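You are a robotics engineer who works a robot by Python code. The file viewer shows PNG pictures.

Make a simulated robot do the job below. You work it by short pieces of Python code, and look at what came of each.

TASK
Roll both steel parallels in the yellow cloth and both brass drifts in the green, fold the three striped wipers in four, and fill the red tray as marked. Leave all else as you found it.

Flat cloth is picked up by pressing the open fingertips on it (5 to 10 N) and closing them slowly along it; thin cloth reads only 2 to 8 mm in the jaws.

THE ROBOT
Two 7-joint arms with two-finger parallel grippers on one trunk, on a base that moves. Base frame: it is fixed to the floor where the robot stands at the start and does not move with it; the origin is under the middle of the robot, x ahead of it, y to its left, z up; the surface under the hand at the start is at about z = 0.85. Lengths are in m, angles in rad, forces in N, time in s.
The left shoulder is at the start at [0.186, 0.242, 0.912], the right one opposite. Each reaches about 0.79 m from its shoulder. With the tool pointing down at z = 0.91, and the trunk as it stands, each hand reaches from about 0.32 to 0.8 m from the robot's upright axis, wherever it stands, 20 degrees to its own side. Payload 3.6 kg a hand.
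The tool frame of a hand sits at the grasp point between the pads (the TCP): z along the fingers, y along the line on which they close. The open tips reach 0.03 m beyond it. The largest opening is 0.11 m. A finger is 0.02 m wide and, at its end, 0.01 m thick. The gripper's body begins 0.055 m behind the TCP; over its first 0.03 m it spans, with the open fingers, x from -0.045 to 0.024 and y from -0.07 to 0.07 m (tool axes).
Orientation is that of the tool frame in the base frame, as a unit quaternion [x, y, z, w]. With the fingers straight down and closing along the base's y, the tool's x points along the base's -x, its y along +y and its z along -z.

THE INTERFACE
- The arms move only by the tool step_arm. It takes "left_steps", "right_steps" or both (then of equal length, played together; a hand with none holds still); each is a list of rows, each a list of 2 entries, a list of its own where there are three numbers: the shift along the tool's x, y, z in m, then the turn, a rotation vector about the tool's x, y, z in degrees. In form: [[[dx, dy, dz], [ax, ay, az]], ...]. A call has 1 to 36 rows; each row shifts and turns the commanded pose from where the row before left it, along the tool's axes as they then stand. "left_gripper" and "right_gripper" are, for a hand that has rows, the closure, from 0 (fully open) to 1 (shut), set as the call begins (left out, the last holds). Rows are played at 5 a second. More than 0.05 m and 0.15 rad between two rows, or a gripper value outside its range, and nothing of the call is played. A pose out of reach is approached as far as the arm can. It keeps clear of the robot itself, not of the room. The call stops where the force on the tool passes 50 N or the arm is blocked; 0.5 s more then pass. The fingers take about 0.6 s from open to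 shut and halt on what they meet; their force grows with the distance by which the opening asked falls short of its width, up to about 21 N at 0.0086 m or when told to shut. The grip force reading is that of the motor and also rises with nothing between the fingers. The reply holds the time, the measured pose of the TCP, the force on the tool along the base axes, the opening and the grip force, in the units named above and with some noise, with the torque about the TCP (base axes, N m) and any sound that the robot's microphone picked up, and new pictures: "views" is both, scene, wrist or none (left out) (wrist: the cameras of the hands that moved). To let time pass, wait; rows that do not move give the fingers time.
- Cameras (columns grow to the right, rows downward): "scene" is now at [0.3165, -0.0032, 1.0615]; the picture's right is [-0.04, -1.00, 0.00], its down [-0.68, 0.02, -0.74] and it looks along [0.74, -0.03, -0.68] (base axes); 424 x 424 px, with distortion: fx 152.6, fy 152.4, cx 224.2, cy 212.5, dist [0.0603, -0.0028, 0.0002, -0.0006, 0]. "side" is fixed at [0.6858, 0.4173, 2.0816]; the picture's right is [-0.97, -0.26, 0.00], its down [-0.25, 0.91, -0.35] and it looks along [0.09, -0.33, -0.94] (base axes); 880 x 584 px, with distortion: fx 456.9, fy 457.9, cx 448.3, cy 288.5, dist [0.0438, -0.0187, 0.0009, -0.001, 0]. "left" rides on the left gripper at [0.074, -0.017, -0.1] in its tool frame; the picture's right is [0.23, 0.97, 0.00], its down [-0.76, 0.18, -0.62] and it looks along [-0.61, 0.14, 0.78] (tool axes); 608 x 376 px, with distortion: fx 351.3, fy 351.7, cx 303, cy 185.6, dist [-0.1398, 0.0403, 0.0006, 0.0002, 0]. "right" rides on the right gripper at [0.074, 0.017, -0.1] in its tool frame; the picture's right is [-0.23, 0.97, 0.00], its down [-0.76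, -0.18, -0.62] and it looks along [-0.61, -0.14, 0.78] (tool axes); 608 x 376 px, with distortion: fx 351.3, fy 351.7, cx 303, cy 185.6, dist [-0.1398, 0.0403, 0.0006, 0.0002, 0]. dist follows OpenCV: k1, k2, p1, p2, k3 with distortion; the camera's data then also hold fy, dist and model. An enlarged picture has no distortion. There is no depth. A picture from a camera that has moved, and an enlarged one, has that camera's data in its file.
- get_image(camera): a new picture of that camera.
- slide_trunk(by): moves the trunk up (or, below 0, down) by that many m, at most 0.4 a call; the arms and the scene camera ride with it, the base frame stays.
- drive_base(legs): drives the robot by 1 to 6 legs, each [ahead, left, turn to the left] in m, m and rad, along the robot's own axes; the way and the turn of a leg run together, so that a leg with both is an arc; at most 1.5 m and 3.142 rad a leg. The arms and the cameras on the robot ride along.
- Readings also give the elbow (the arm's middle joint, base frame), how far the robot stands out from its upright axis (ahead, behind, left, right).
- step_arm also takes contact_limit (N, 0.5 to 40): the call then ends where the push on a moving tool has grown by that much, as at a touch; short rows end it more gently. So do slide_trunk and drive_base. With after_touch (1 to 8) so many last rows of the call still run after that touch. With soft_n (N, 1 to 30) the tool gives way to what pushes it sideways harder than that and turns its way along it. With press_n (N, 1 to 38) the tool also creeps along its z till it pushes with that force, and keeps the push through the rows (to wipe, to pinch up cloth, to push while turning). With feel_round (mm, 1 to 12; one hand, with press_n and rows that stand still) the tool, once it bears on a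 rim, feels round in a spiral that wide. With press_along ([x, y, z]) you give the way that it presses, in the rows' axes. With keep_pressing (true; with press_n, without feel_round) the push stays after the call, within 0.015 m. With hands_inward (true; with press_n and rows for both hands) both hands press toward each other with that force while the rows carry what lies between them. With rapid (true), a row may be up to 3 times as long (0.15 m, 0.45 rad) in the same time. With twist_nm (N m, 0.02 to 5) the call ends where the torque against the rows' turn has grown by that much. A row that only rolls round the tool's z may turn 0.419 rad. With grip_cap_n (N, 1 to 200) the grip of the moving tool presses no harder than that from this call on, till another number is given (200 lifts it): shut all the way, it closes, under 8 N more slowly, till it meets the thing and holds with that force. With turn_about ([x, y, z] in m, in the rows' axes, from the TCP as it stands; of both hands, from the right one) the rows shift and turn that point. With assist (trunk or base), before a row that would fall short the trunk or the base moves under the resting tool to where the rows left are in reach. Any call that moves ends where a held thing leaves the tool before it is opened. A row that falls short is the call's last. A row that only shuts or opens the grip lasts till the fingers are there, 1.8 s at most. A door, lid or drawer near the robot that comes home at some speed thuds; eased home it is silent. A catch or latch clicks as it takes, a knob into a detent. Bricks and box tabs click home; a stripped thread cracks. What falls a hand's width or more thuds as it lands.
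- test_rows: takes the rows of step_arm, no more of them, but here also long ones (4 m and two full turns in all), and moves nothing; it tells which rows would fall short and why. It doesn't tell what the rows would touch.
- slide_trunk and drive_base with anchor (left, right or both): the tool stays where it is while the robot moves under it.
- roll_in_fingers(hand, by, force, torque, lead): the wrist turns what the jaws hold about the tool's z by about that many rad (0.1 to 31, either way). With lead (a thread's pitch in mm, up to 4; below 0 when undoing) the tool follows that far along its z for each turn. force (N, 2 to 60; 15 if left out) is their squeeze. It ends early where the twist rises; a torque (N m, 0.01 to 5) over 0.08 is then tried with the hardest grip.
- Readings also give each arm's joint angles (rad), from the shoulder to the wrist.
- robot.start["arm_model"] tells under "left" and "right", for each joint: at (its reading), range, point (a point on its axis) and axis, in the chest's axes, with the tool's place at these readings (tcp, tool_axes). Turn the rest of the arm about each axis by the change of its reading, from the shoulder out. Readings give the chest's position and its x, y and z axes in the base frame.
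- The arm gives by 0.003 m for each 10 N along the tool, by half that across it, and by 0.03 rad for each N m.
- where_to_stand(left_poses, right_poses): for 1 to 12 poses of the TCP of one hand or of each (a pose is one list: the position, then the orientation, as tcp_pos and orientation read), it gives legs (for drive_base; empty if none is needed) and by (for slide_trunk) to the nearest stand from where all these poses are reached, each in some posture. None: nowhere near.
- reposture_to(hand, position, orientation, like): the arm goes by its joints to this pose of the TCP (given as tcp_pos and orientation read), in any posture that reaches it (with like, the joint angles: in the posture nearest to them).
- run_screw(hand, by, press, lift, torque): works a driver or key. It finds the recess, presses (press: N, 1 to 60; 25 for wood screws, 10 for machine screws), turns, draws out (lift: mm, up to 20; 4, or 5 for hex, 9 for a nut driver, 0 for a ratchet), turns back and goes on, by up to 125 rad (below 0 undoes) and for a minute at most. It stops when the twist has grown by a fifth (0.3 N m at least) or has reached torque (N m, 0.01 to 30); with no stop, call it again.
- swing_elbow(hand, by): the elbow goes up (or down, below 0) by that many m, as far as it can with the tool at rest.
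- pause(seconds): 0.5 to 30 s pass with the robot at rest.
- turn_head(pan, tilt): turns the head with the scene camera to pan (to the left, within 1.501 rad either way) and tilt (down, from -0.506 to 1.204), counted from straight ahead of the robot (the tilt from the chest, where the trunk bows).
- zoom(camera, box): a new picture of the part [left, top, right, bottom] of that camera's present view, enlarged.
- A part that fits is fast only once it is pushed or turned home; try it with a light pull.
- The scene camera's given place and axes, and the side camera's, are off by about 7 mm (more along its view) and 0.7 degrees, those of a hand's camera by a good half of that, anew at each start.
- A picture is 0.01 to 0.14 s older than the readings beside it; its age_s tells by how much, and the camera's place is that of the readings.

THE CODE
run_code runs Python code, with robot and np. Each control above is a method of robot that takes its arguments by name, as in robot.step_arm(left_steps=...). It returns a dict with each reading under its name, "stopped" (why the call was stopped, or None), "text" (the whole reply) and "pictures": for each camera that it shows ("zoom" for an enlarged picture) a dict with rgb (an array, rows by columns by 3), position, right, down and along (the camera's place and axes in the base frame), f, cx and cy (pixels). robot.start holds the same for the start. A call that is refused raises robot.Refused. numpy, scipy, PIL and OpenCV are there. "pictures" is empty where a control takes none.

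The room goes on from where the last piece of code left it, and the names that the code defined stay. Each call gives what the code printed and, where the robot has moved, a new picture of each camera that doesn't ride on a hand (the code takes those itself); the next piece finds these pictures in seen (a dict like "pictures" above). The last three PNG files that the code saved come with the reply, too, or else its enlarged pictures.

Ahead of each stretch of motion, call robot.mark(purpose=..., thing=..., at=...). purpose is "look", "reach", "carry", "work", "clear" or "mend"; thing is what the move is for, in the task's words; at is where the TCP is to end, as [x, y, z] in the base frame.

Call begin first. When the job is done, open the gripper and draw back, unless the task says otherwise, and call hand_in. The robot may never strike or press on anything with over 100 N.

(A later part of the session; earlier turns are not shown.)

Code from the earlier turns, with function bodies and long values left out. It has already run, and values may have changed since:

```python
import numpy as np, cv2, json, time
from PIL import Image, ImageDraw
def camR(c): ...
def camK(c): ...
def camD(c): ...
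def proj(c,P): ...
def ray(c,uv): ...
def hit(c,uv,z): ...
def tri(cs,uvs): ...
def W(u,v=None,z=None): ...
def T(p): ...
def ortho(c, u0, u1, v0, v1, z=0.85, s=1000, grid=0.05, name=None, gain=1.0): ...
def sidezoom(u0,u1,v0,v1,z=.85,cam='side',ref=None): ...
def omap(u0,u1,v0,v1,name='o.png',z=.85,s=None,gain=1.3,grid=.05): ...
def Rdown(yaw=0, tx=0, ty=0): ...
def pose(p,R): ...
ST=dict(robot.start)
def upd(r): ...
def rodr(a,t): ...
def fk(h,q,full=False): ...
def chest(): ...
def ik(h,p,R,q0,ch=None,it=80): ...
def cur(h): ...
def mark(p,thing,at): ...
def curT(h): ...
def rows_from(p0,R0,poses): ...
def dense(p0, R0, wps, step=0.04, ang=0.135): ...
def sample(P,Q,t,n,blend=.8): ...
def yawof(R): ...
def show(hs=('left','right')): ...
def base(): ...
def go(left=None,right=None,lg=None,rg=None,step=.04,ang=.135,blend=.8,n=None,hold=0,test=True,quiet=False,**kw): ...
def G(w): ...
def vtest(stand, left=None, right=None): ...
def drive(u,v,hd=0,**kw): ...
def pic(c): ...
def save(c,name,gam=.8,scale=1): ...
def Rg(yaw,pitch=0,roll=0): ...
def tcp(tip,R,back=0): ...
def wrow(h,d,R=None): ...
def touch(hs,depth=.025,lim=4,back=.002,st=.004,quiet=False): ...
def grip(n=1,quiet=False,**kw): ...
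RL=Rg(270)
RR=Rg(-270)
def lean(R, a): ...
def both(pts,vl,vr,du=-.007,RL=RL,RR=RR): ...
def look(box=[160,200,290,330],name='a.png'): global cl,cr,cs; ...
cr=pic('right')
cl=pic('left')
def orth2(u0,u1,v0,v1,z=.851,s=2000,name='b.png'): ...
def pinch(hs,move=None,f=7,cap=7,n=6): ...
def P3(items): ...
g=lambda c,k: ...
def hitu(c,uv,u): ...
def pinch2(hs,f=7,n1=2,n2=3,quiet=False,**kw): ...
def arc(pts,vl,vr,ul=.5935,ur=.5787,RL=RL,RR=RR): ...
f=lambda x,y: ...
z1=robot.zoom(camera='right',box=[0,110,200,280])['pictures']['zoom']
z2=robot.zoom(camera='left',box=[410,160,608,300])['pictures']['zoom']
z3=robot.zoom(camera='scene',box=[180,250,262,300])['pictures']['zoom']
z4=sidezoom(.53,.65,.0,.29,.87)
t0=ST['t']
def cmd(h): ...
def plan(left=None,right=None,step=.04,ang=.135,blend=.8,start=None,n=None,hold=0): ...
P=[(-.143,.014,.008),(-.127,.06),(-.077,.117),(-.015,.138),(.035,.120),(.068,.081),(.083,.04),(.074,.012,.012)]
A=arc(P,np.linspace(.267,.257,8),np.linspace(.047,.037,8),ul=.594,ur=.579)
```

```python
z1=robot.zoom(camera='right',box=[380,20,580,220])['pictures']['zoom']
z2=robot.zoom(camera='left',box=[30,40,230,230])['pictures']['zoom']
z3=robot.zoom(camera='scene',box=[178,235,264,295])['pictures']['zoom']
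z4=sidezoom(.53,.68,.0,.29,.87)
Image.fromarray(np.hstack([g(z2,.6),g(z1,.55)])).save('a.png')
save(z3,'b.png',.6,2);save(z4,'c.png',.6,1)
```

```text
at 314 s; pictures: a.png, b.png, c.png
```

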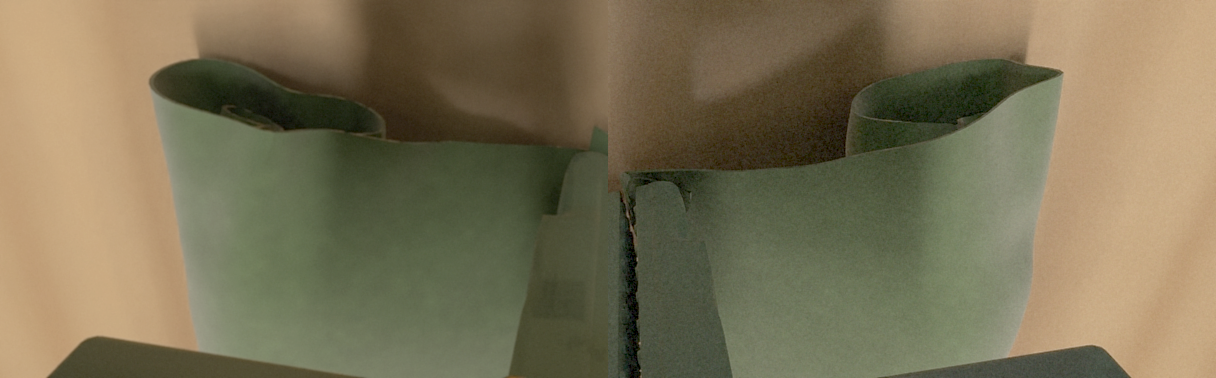

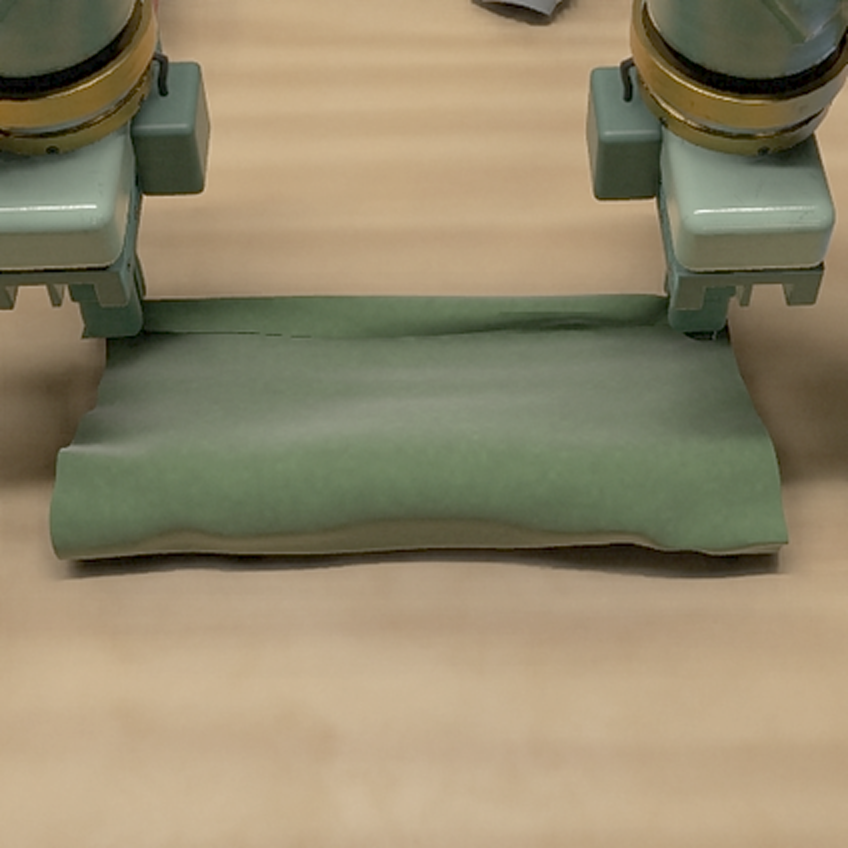

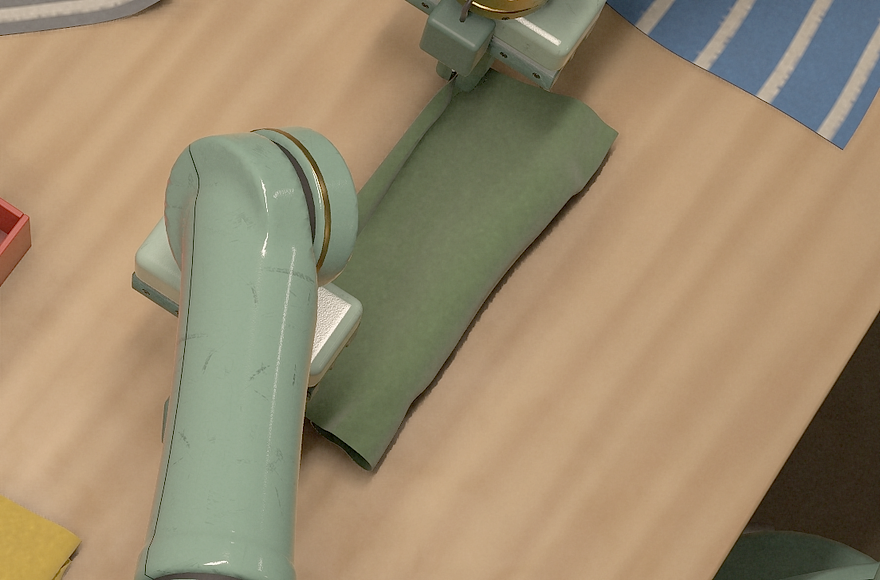

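```python
mark('work','green cloth',[.652,.257,.885])
r=go(**arc([(.058,.004)],.257,.037,ul=.594,ur=.579),step=.01,quiet=True)
mark('clear','green cloth',[.66,.26,.96])
grip(1,left=G(.018),right=G(.018),quiet=True)
r=go(left=[([.654,.259,.91],RL,.015),([.66,.26,.96],RL)],right=[([.639,.035,.91],RR,.015),([.645,.02,.96],RR)],step=.03)
look([160,215,280,335])
z4=sidezoom(.40,.78,-.47,0.0,.85)
a=ortho(z4,.38,.78,-.50,.02,z=.851,s=2000,grid=.02,name='b.png',gain=1.3)
```

```text
t 316.9 rows 4 {"left joints allow a turn about the tool's z of": [5.236, -1.222], "right joints allow a turn about the tool's z of": [1.047, -5.411]}
left uvz [0.6603 0.2602 0.96  ] yaw -90.2 z [ 0.   -0.01 -1.  ] F [ 0.6 -0.2 -0.1] open 0.0181 gf 0.1 q [ 1.52  0.52 -1.57  1.66 -2.29  1.82  2.14]
right uvz [0.6447 0.02   0.9604] yaw 90.4 z [ 0.01 -0.   -1.  ] F [-0.3 -0.3 -0.2] open 0.0182 gf 0.0 q [ 1.5   0.54 -1.54  1.73 -2.34  1.85  2.17]
at 317 s; pictures: scene, side, a.png, b.png
```

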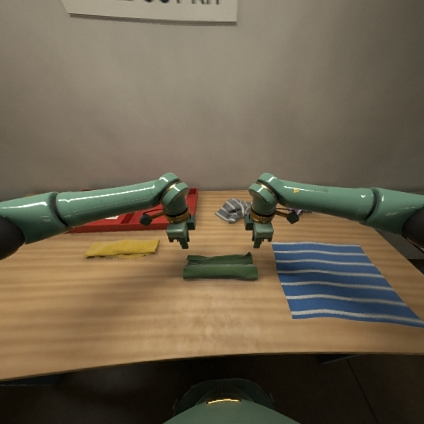

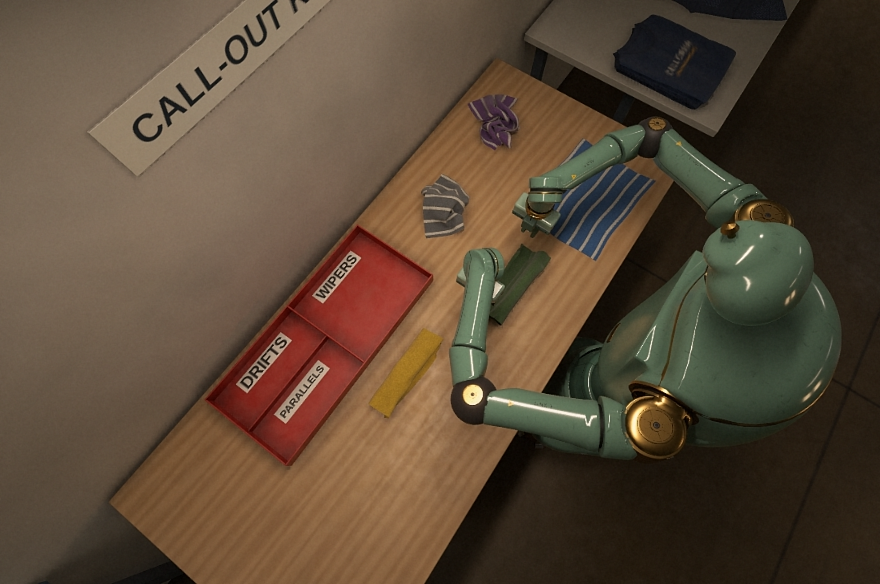

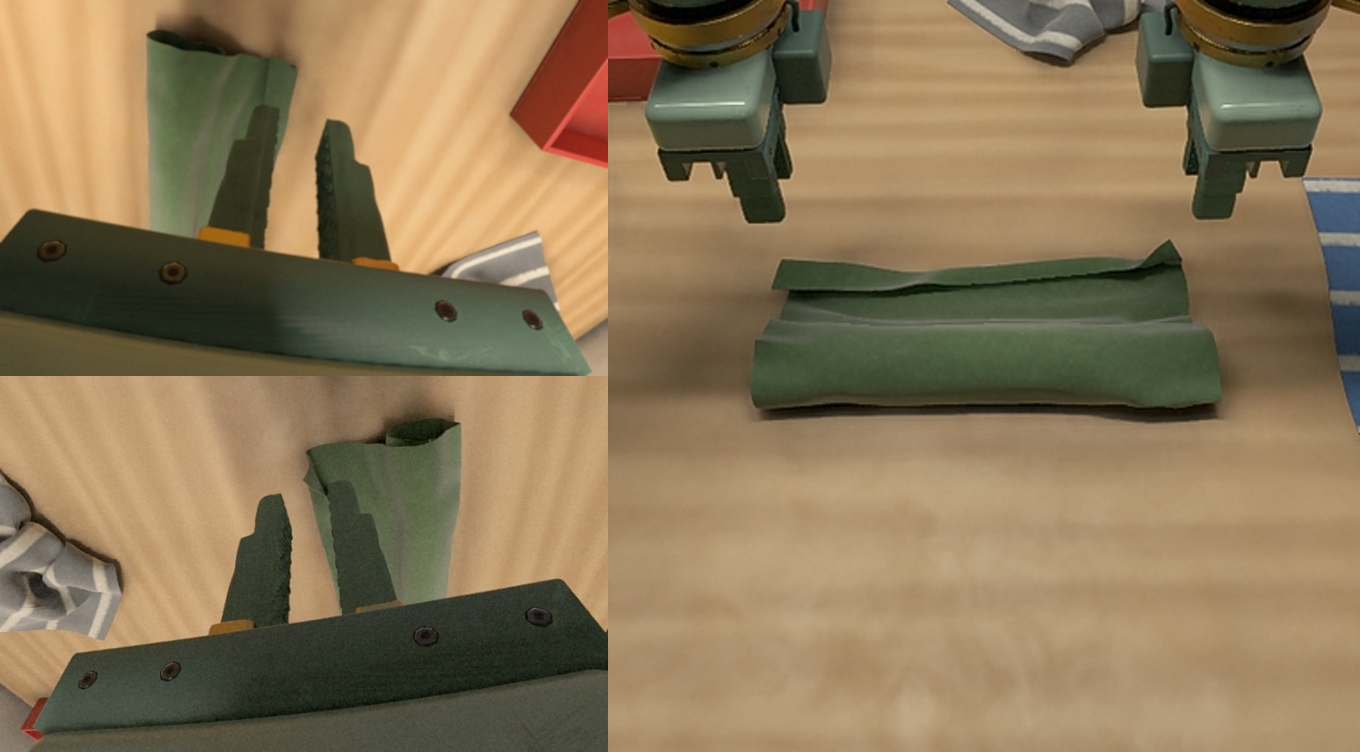

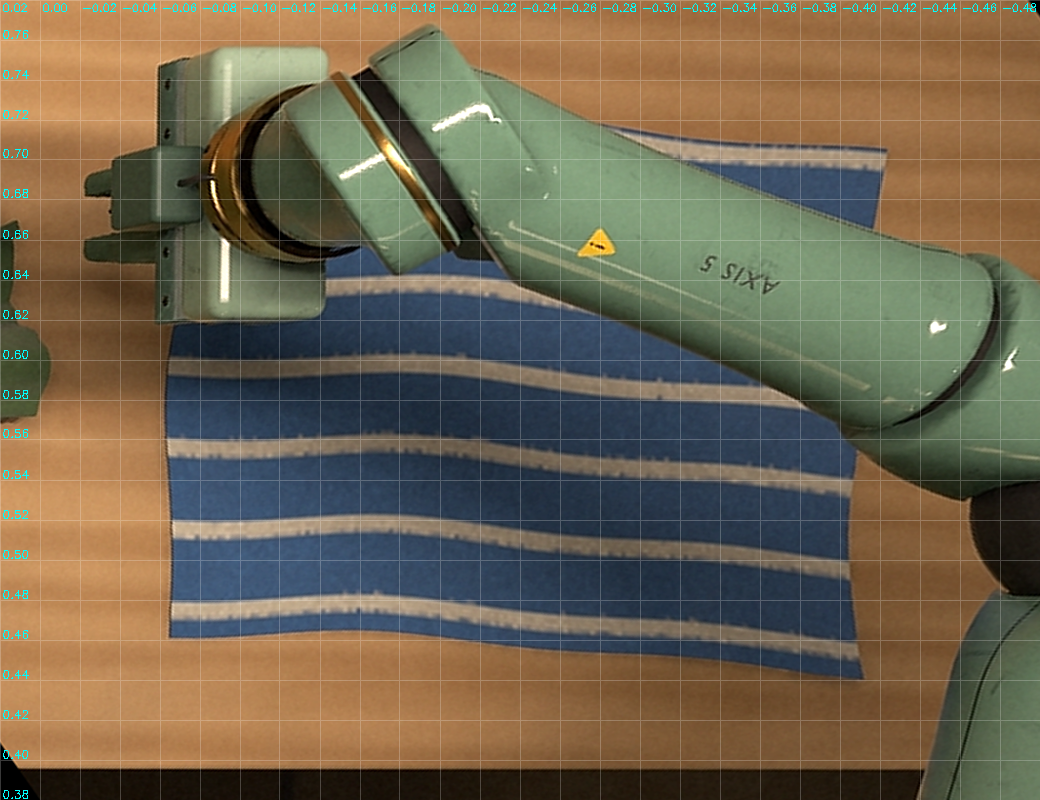

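```python
st=(.16,-.17,0)
RLf=Rg(180-3);RRn=Rg(-180-3)
print(T(RLf[:,0]),T(RLf[:,1]))
for hl,hr in((.70,.463),(.463,.70)):
    print(vtest(st,left=[([.66,.0,.96],RL),([hl,-.15,.95],Rg(225)),([hl,-.24,.881],RLf),([hl,-.24,1.06],RLf),([hl,-.06,.885],RLf)],right=[([.645,-.29,.96],RR),([hr,-.29,.95],Rg(-225)),([hr,-.23,.881],RRn),([hr,-.23,1.06],RRn),([hr,-.05,.885],RRn)]))
```

```text
[ 0.9986 -0.0523  0.    ] [-0.0523 -0.9986  0.    ]
every row is in reach
right hand would fall short: row 5 (row 5: joint 2 at its end (1 is at the shoulder); short by 0.028 m and 0.0 rad; the last pose is in reach with the trunk moved by -0.25 m; with assist the robot looks for a place from which the rows are in reach)
at 317 s; pictures: scene, side
```

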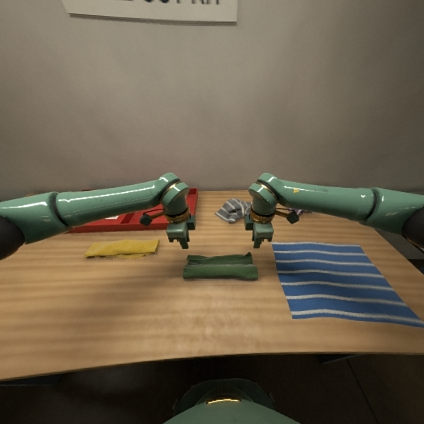

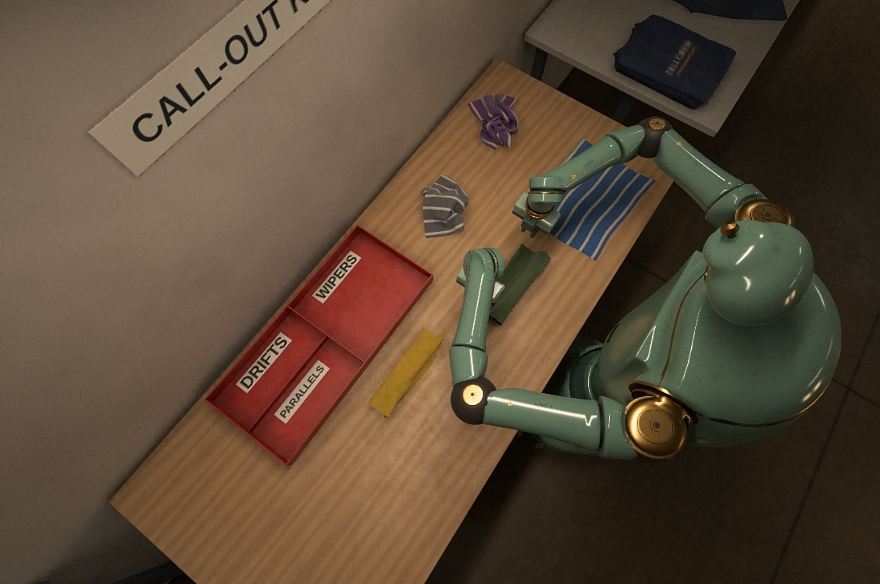

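```python
sc=robot.get_image(camera='scene')['pictures']['scene']
z3=robot.zoom(camera='scene',box=[150,300,424,424])['pictures']['zoom'];save(z3,'a.png',.4,2)
sd=robot.get_image(camera='side')['pictures']['side']
z4=robot.zoom(camera='side',box=[480,20,880,480])['pictures']['zoom'];save(z4,'b.png',.45,1.3)
b=ortho(sc,.2,.8,-.8,.5,z=0.02,s=800,grid=.1,name='c.png',gain=4)
```

```text
at 317 s; pictures: a.png, b.png, c.png
```

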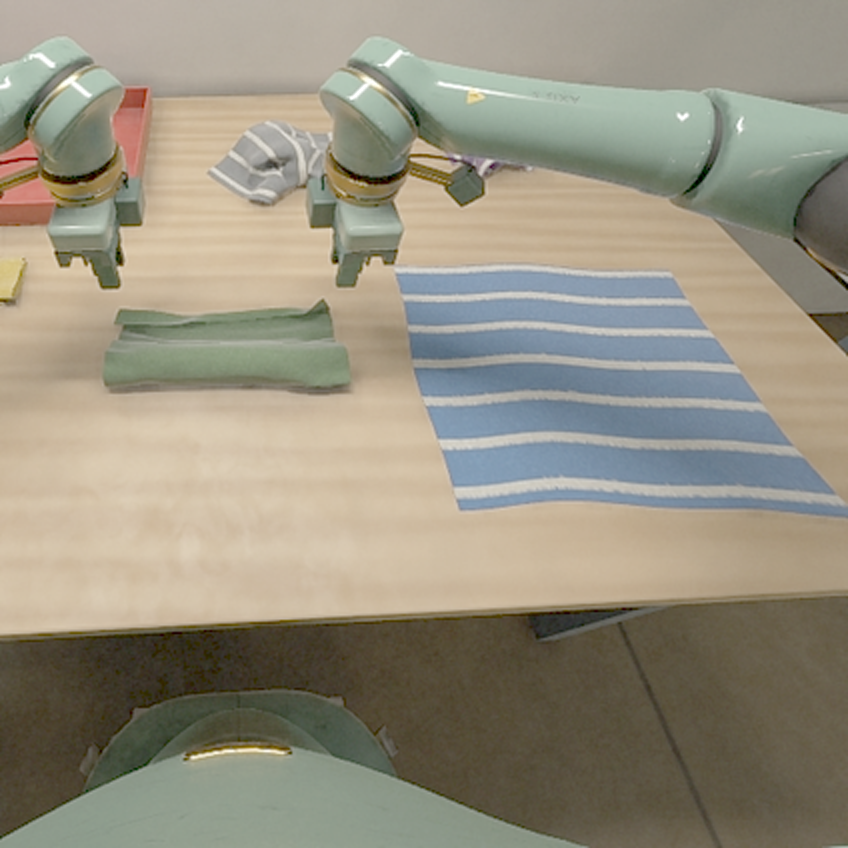

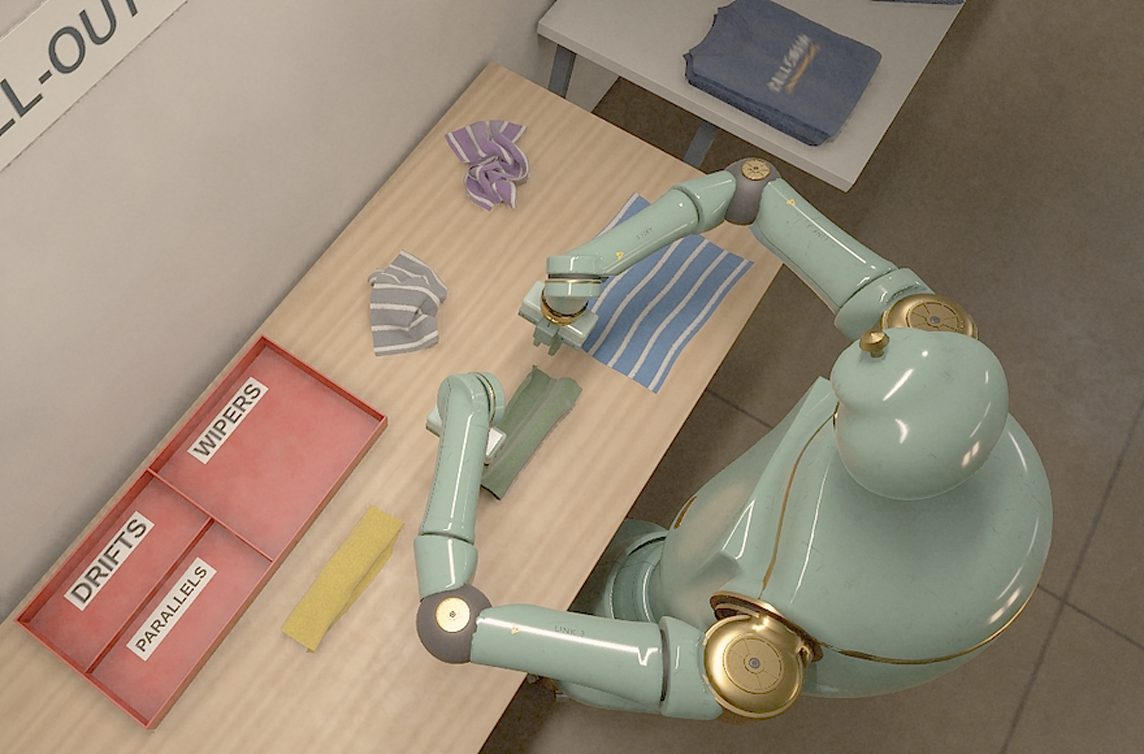

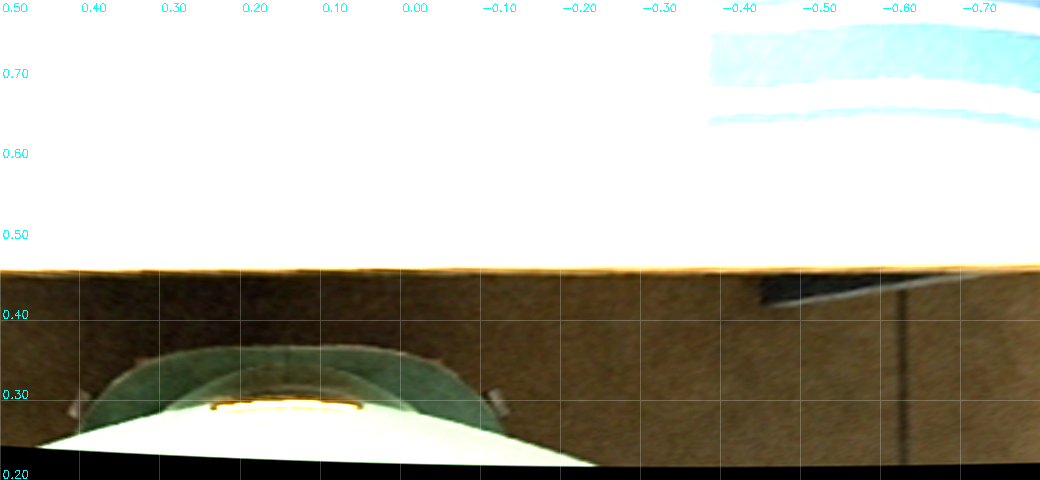

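```python
mark('reach','blue striped wiper',[.65,-.06,.96])
r=drive(.16,-.18)
def szoom(u0,u1,v0,v1,z=.85):
    c=robot.get_image(camera='scene')['pictures']['scene']
    return sidezoom(u0,u1,v0,v1,z,cam='scene',ref=c)
cs=szoom(.42,.75,-.45,-.03)
a=ortho(cs,.40,.76,-.46,-.02,z=.851,s=2500,grid=.02,name='b.png',gain=1.1)
show()
```

```text
base [ 0.1624 -0.1862] 0.2 None
left uvz [ 0.6515 -0.057   0.959 ] yaw -90.1 z [-0. -0. -1.] F [ 0.4  0.  -0.2] open 0.0181 gf 0.0 q [ 1.52  0.52 -1.57  1.66 -2.29  1.82  2.14]
right uvz [ 0.6368 -0.2974  0.9596] yaw 90.5 z [ 0. -0. -1.] F [-0.2 -0.3 -0.3] open 0.0182 gf 0.1 q [ 1.5   0.53 -1.54  1.73 -2.34  1.85  2.17]
at 319 s; pictures: scene, side, b.png
```

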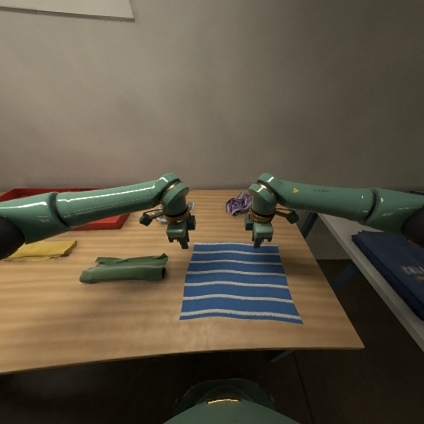

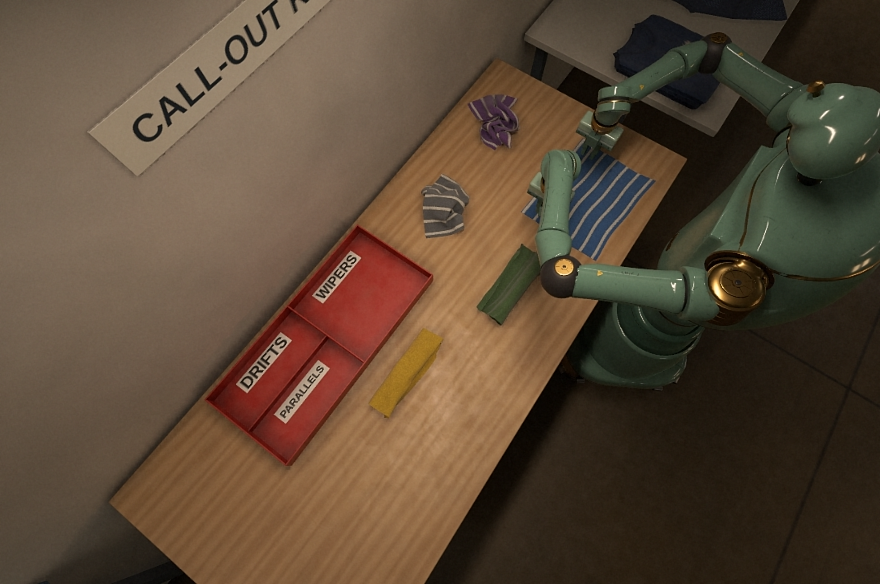

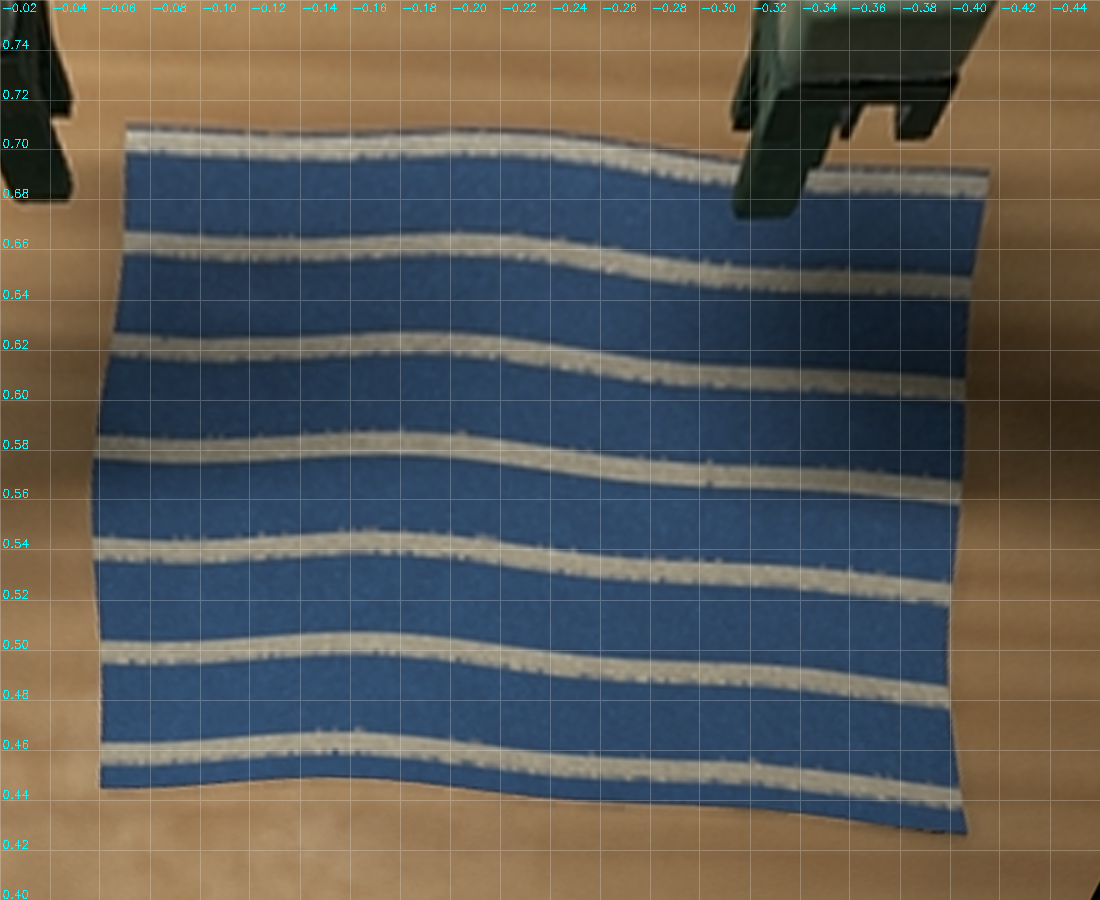

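```python
RLf=Rg(180-2.5);RRn=Rg(-180-2.5)
mark('reach','blue striped wiper',[.702,-.240,.8795])
r=go(left=[([.69,-.12,.955],Rg(235)),([.702,-.232,.925],Rg(182)),([.702,-.240,.90],RLf,.02)],right=[([.55,-.29,.955],Rg(-235)),([.462,-.24,.925],Rg(-186)),([.456,-.231,.90],RRn,.02)],lg=G(.034),rg=G(.034),ang=.145)
look([170,215,320,365])
a=ortho(cl,.66,.76,-.29,-.19,z=.851,s=4000,grid=.01,name='b.png');b=ortho(cr,.40,.50,-.28,-.18,z=.851,s=4000,grid=.01,name='b.png',gain=1.3)
Image.fromarray(np.hstack([a,b])).save('b.png')
```

```text
t 322.2 rows 12 {"left joints allow a turn about the tool's z of": [3.491, -2.618], "right joints allow a turn about the tool's z of": [1.92, -5.061]}
left uvz [ 0.7014 -0.2405  0.9006] yaw 177.5 z [-0.  0. -1.] F [ 0.4 -0.1 -0.3] open 0.0341 gf 0.0 q [ 1.51 -0.2  -1.77  0.75 -2.05  1.59  0.45]
right uvz [ 0.455  -0.2321  0.9004] yaw 177.8 z [ 0.  0. -1.] F [-0.4 -0.7  0.1] open 0.0343 gf 0.0 q [ 1.5   0.36 -1.87  2.2  -2.45  1.66  1.44]
at 322 s; pictures: scene, side, a.png, b.png
```

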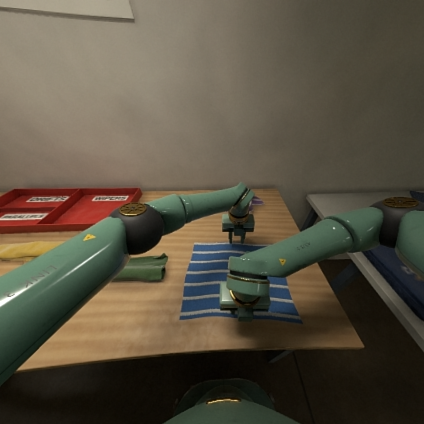

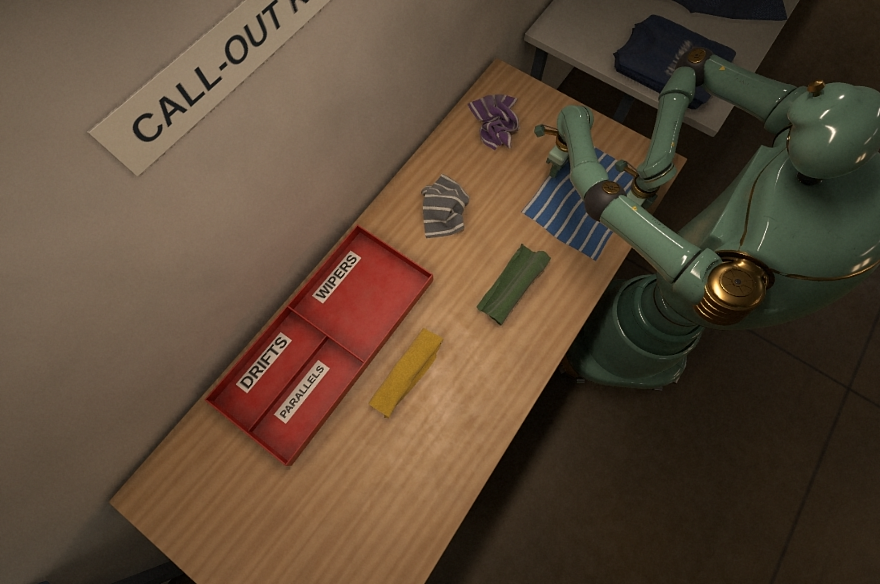

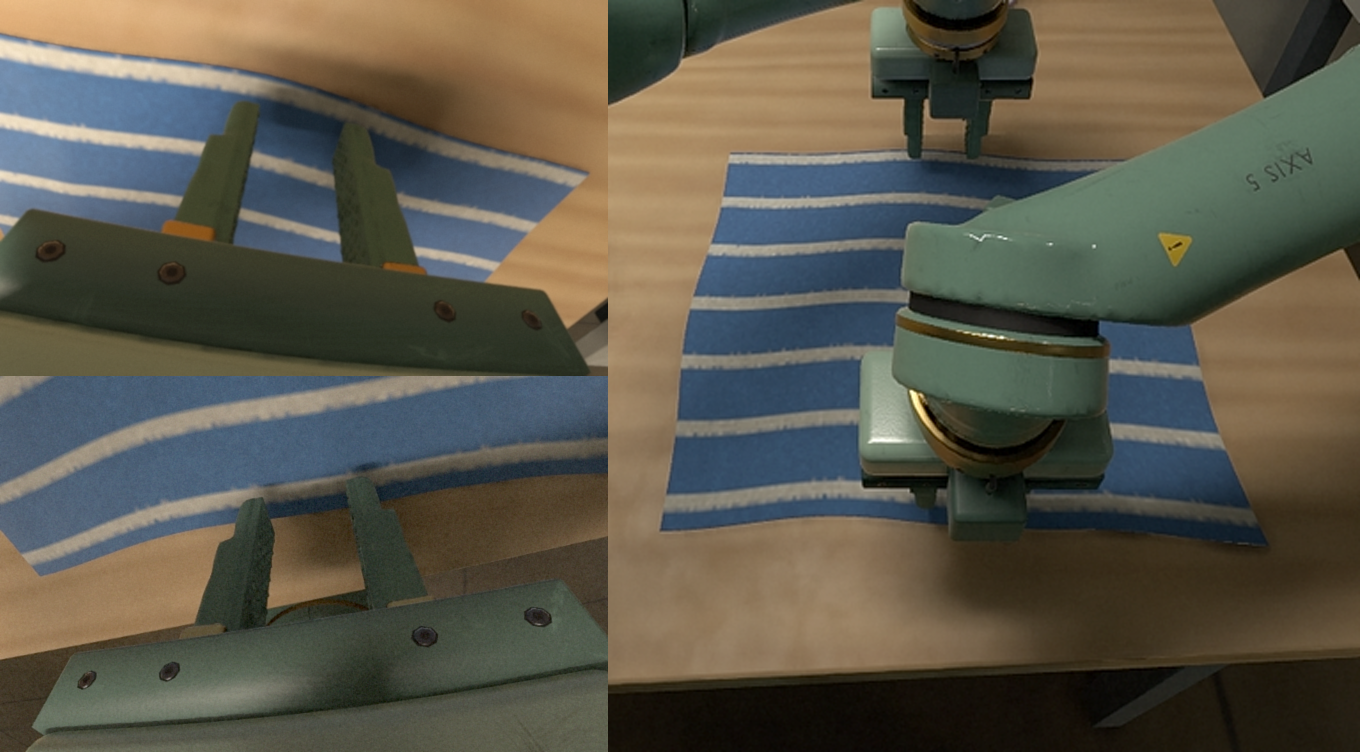

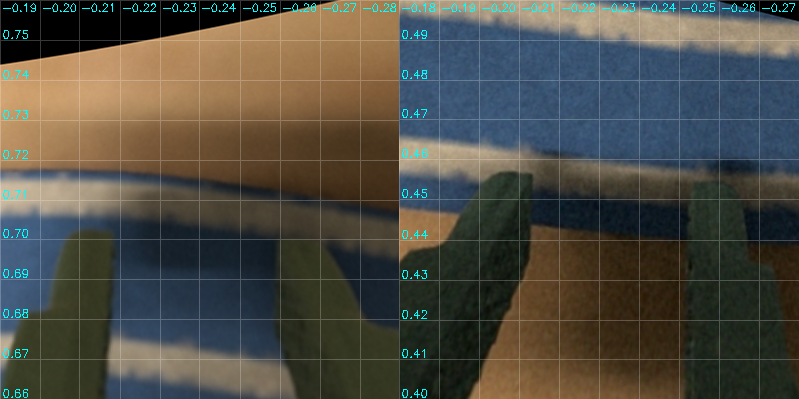

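```python
print(T(hit(cl,[[589,174]],.851)),T(hit(cr,[[42,575-376]],.851)))
r=go(left=[([.701,-.241,.879],RLf)],right=[([.455,-.2325,.879],RRn)],step=.008)
```

```text
[[ 0.6977 -0.408   0.851 ]] [[ 0.4453 -0.0664  0.851 ]]
t 323.4 rows 3 {"left joints allow a turn about the tool's z of": [3.491, -2.618], "right joints allow a turn about the tool's z of": [1.92, -5.061]}
left uvz [ 0.7016 -0.2409  0.8816] yaw 177.6 z [ 0. -0. -1.] F [-0.2  0.2  6.8] open 0.0341 gf 0.0 q [ 1.47 -0.22 -1.78  0.7  -2.05  1.55  0.44]
right uvz [ 0.4554 -0.2318  0.8822] yaw 177.6 z [-0.    0.01 -1.  ] F [ 0.2 -2.4 10. ] open 0.0342 gf 0.2 q [ 1.45  0.36 -1.89  2.16 -2.47  1.63  1.43]
at 323 s; pictures: scene, side
```

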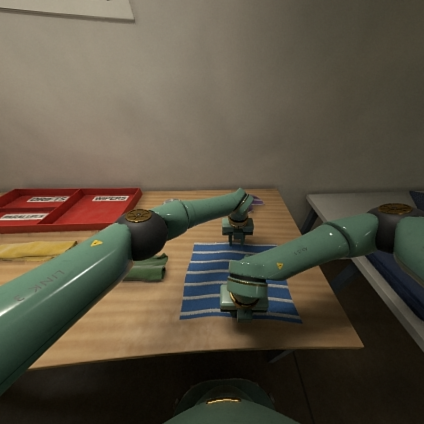

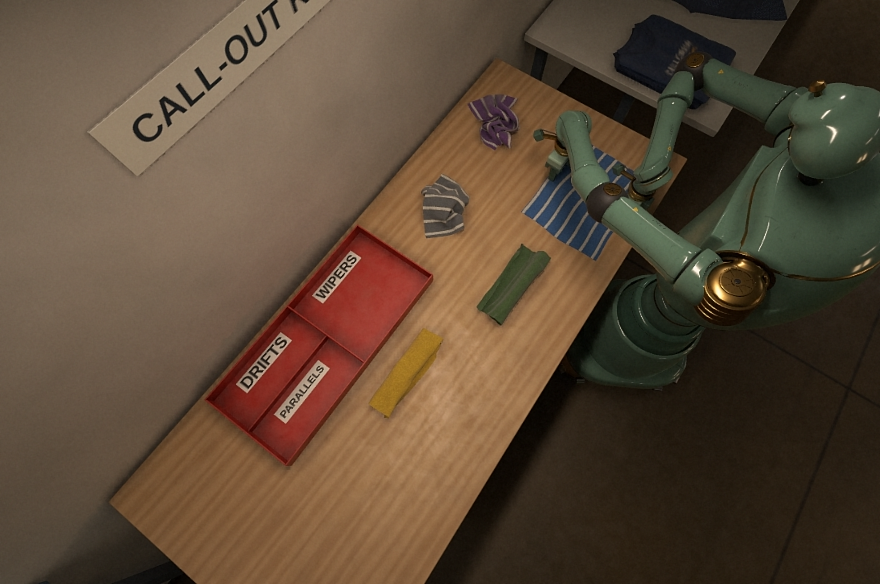

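```python
r=grip(1,left=1,right=1)
mark('work','blue striped wiper',[.70,-.24,1.055])
RLf=Rg(180);RRn=Rg(-180)
r=go(left=[([.7015,-.241,.893],Rg(177.5),.008),([.702,-.243,1.055],RLf)],right=[([.4555,-.232,.893],Rg(-182.5),.008),([.452,-.243,1.055],RRn)],step=.03,hold=1)
look([170,190,320,360])
```

```text
left uvz [ 0.7015 -0.2412  0.8816] yaw 177.8 z [ 0.  0. -1.] F [-0.3  0.6  5.7] open 0.0025 gf 21.2 q [ 1.47 -0.22 -1.78  0.69 -2.05  1.55  0.44]
right uvz [ 0.4556 -0.2314  0.8822] yaw 177.4 z [-0. -0. -1.] F [-0.5  0.   9.3] open 0.0005 gf 2.5 q [ 1.46  0.36 -1.89  2.16 -2.47  1.64  1.44]
STOPPED stopped in row 3 (right hand): the held thing left the tool; the commanded pose is now the measured one
t 329.6 rows 9 {"left joints allow a turn about the tool's z of": [3.491, -2.618], "right joints allow a turn about the tool's z of": [1.92, -5.061], 'stopped in row 3 (right hand)': 'the held thing left the tool; the commanded pose is now the measured one'}
left uvz [ 0.7017 -0.2407  0.9174] yaw 177.8 z [-0.   -0.01 -1.  ] F [0.4 0.  0. ] open 0.0025 gf 21.4 q [ 1.54 -0.18 -1.76  0.8  -2.03  1.61  0.46]
right uvz [ 0.4552 -0.2349  0.9164] yaw 177.9 z [ 0. -0. -1.] F [-0.2 -0.2  0. ] open 0.0 gf 0.0 q [ 1.52  0.38 -1.84  2.23 -2.42  1.69  1.43]
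at 330 s; pictures: scene, side, a.png
```

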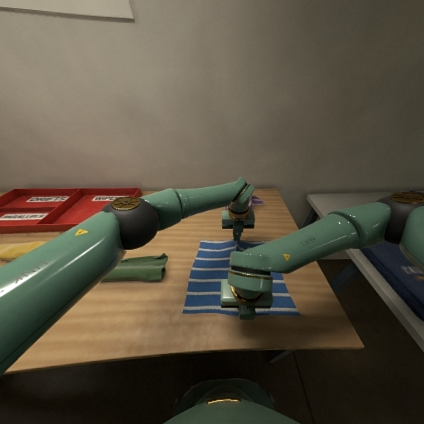

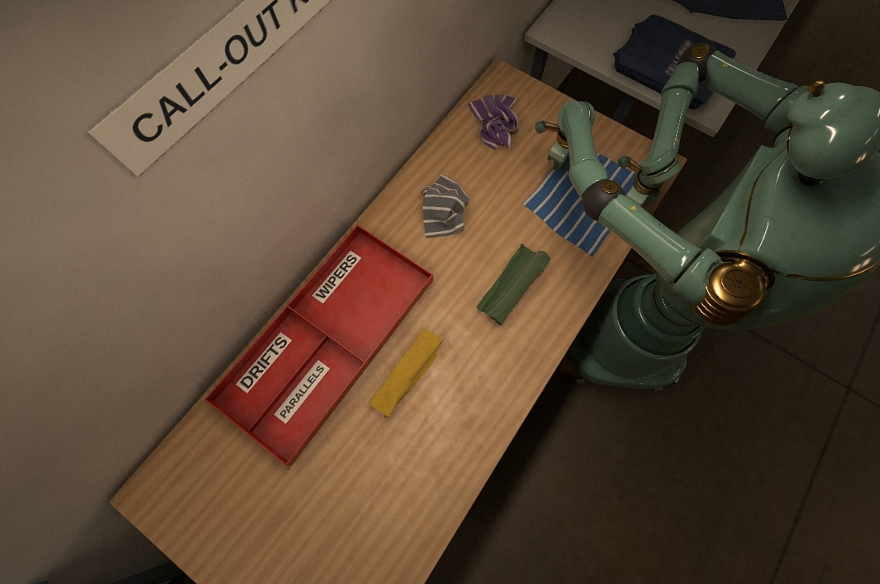

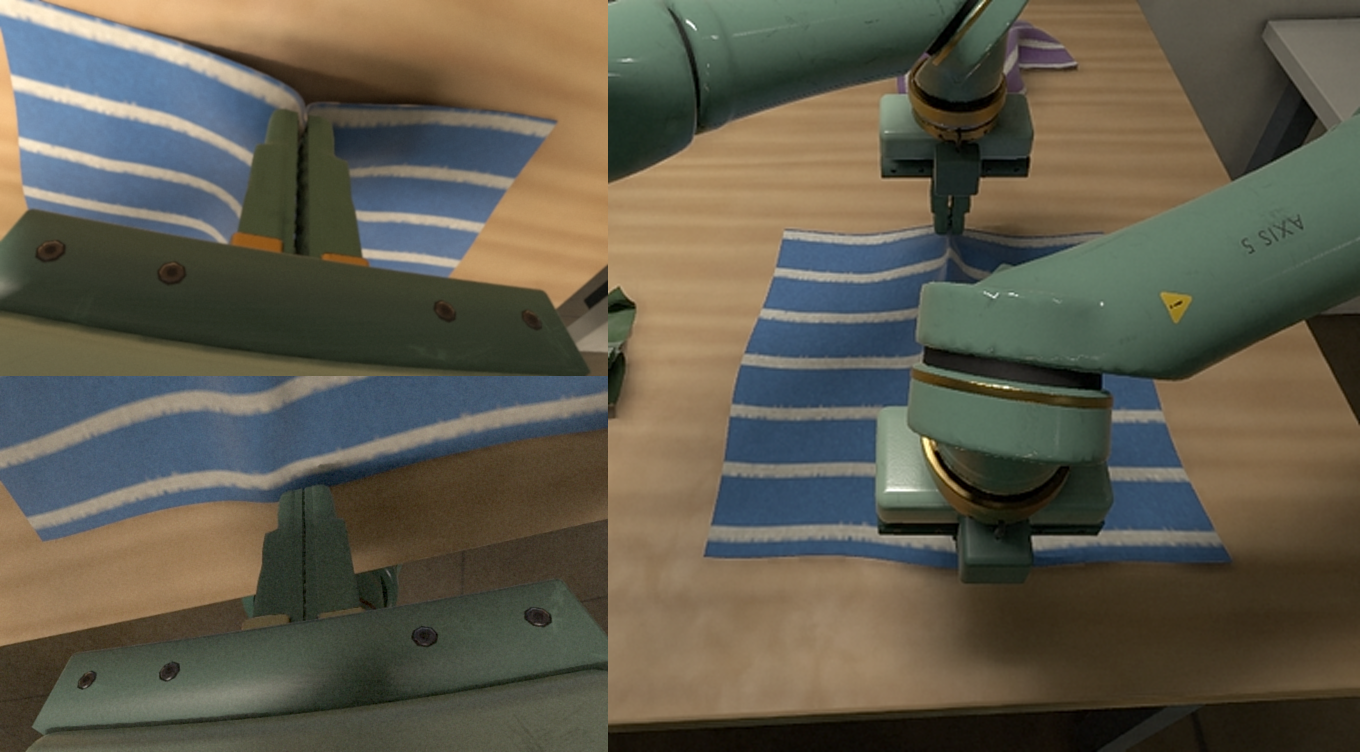

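```python
a=ortho(cs,.42,.56,-.44,-.04,z=.851,s=2500,grid=.02,name='b.png',gain=1.1)
b=ortho(cr,.42,.56,-.44,-.04,z=.851,s=2500,grid=.02,name='b.png',gain=1.3)
Image.fromarray(np.vstack([a,b])).save('b.png')
```

```text
at 330 s; pictures: b.png
```

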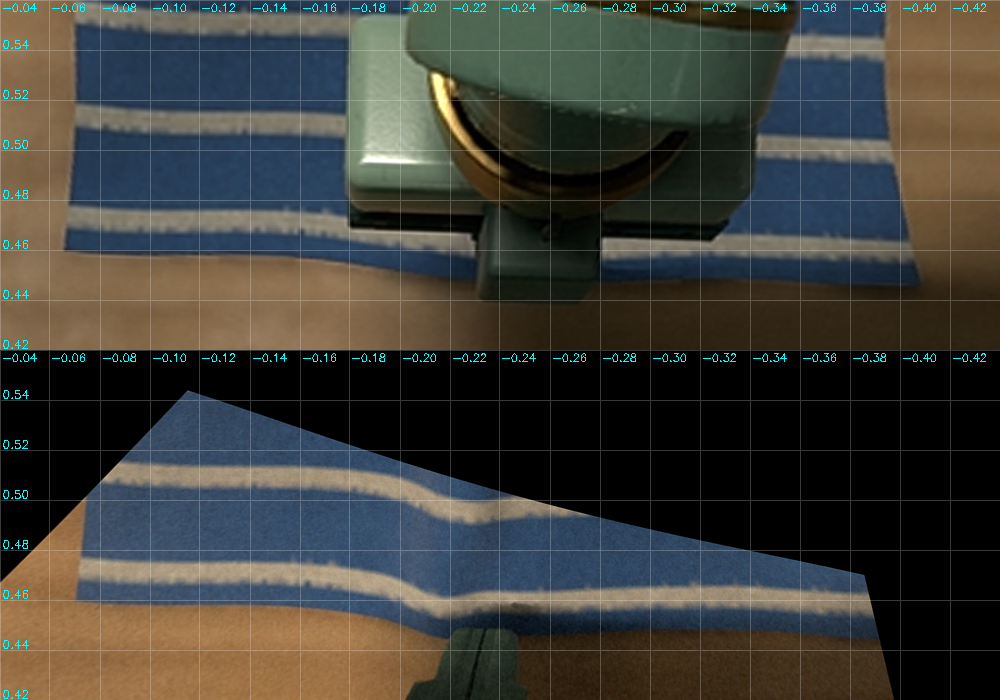

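```python
Z0={}
def tare(hs=('left','right')):
    for h in hs: Z0[h]=(np.array(ST[h+'_force']),np.array(ST[h+'_torque']))
def cop(h):
    p,R=cur(h);F=R.T@(np.array(ST[h+'_force'])-Z0[h][0]);t=R.T@(np.array(ST[h+'_torque'])-Z0[h][1])
    t=t-np.cross([0,0,.03],F);return -F[2],t[0]/F[2],-t[1]/F[2]   # press, offset along y, along x
tare(['right'])
mark('mend','blue striped wiper',[.464,-.235,.88])
r=go(right=[([.462,-.235,.90],RRn,.015),([.464,-.235,.88],RRn,.008)],rg=G(.036))
print(np.round(cop('right'),4),ST['right_torque'])
```

```text
t 330.8 rows 4 {"right joints allow a turn about the tool's z of": [1.92, -5.061]}
right uvz [ 0.4639 -0.2347  0.8824] yaw 179.9 z [ 0.  0. -1.] F [-0.6 -1.2  8.1] open 0.0358 gf 0.1 q [ 1.47  0.37 -1.9   2.15 -2.46  1.62  1.38]
[ 8.1029 -0.0151 -0.0068] [0.13, -0.02, 0.02]
at 331 s; pictures: scene, side
```

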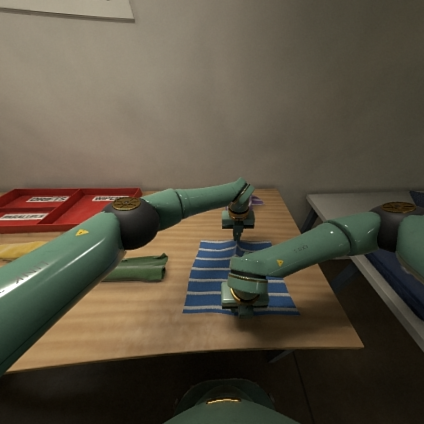

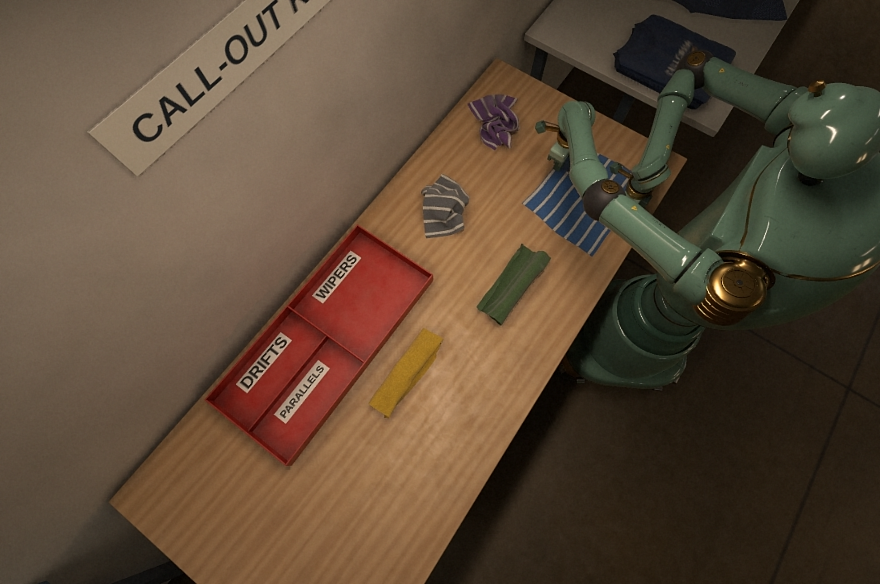

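```python
def level(hs,tol=.008):
    a={}
    for h in hs:
        F,y,x=cop(h)
        if abs(y)>tol and F>2: a[h+'_steps']=[[[0,0,0],[float(np.clip(-y*28,-.7,.7)),0,0]]]
    if a:
        upd(robot.step_arm(**a));print('levelled',{h:np.round(cop(h),4).tolist() for h in hs})
level(['right'])
r=grip(1,right=1)
look([170,190,320,360])
```

```text
levelled {'right': [7.3035, -0.0087, -0.0042]}
right uvz [ 0.4641 -0.2344  0.8824] yaw 179.9 z [-0.    0.01 -1.  ] F [1.1 0.2 7.2] open 0.0025 gf 15.4 q [ 1.46  0.38 -1.89  2.15 -2.46  1.61  1.37]
at 332 s; pictures: scene, side, a.png
```

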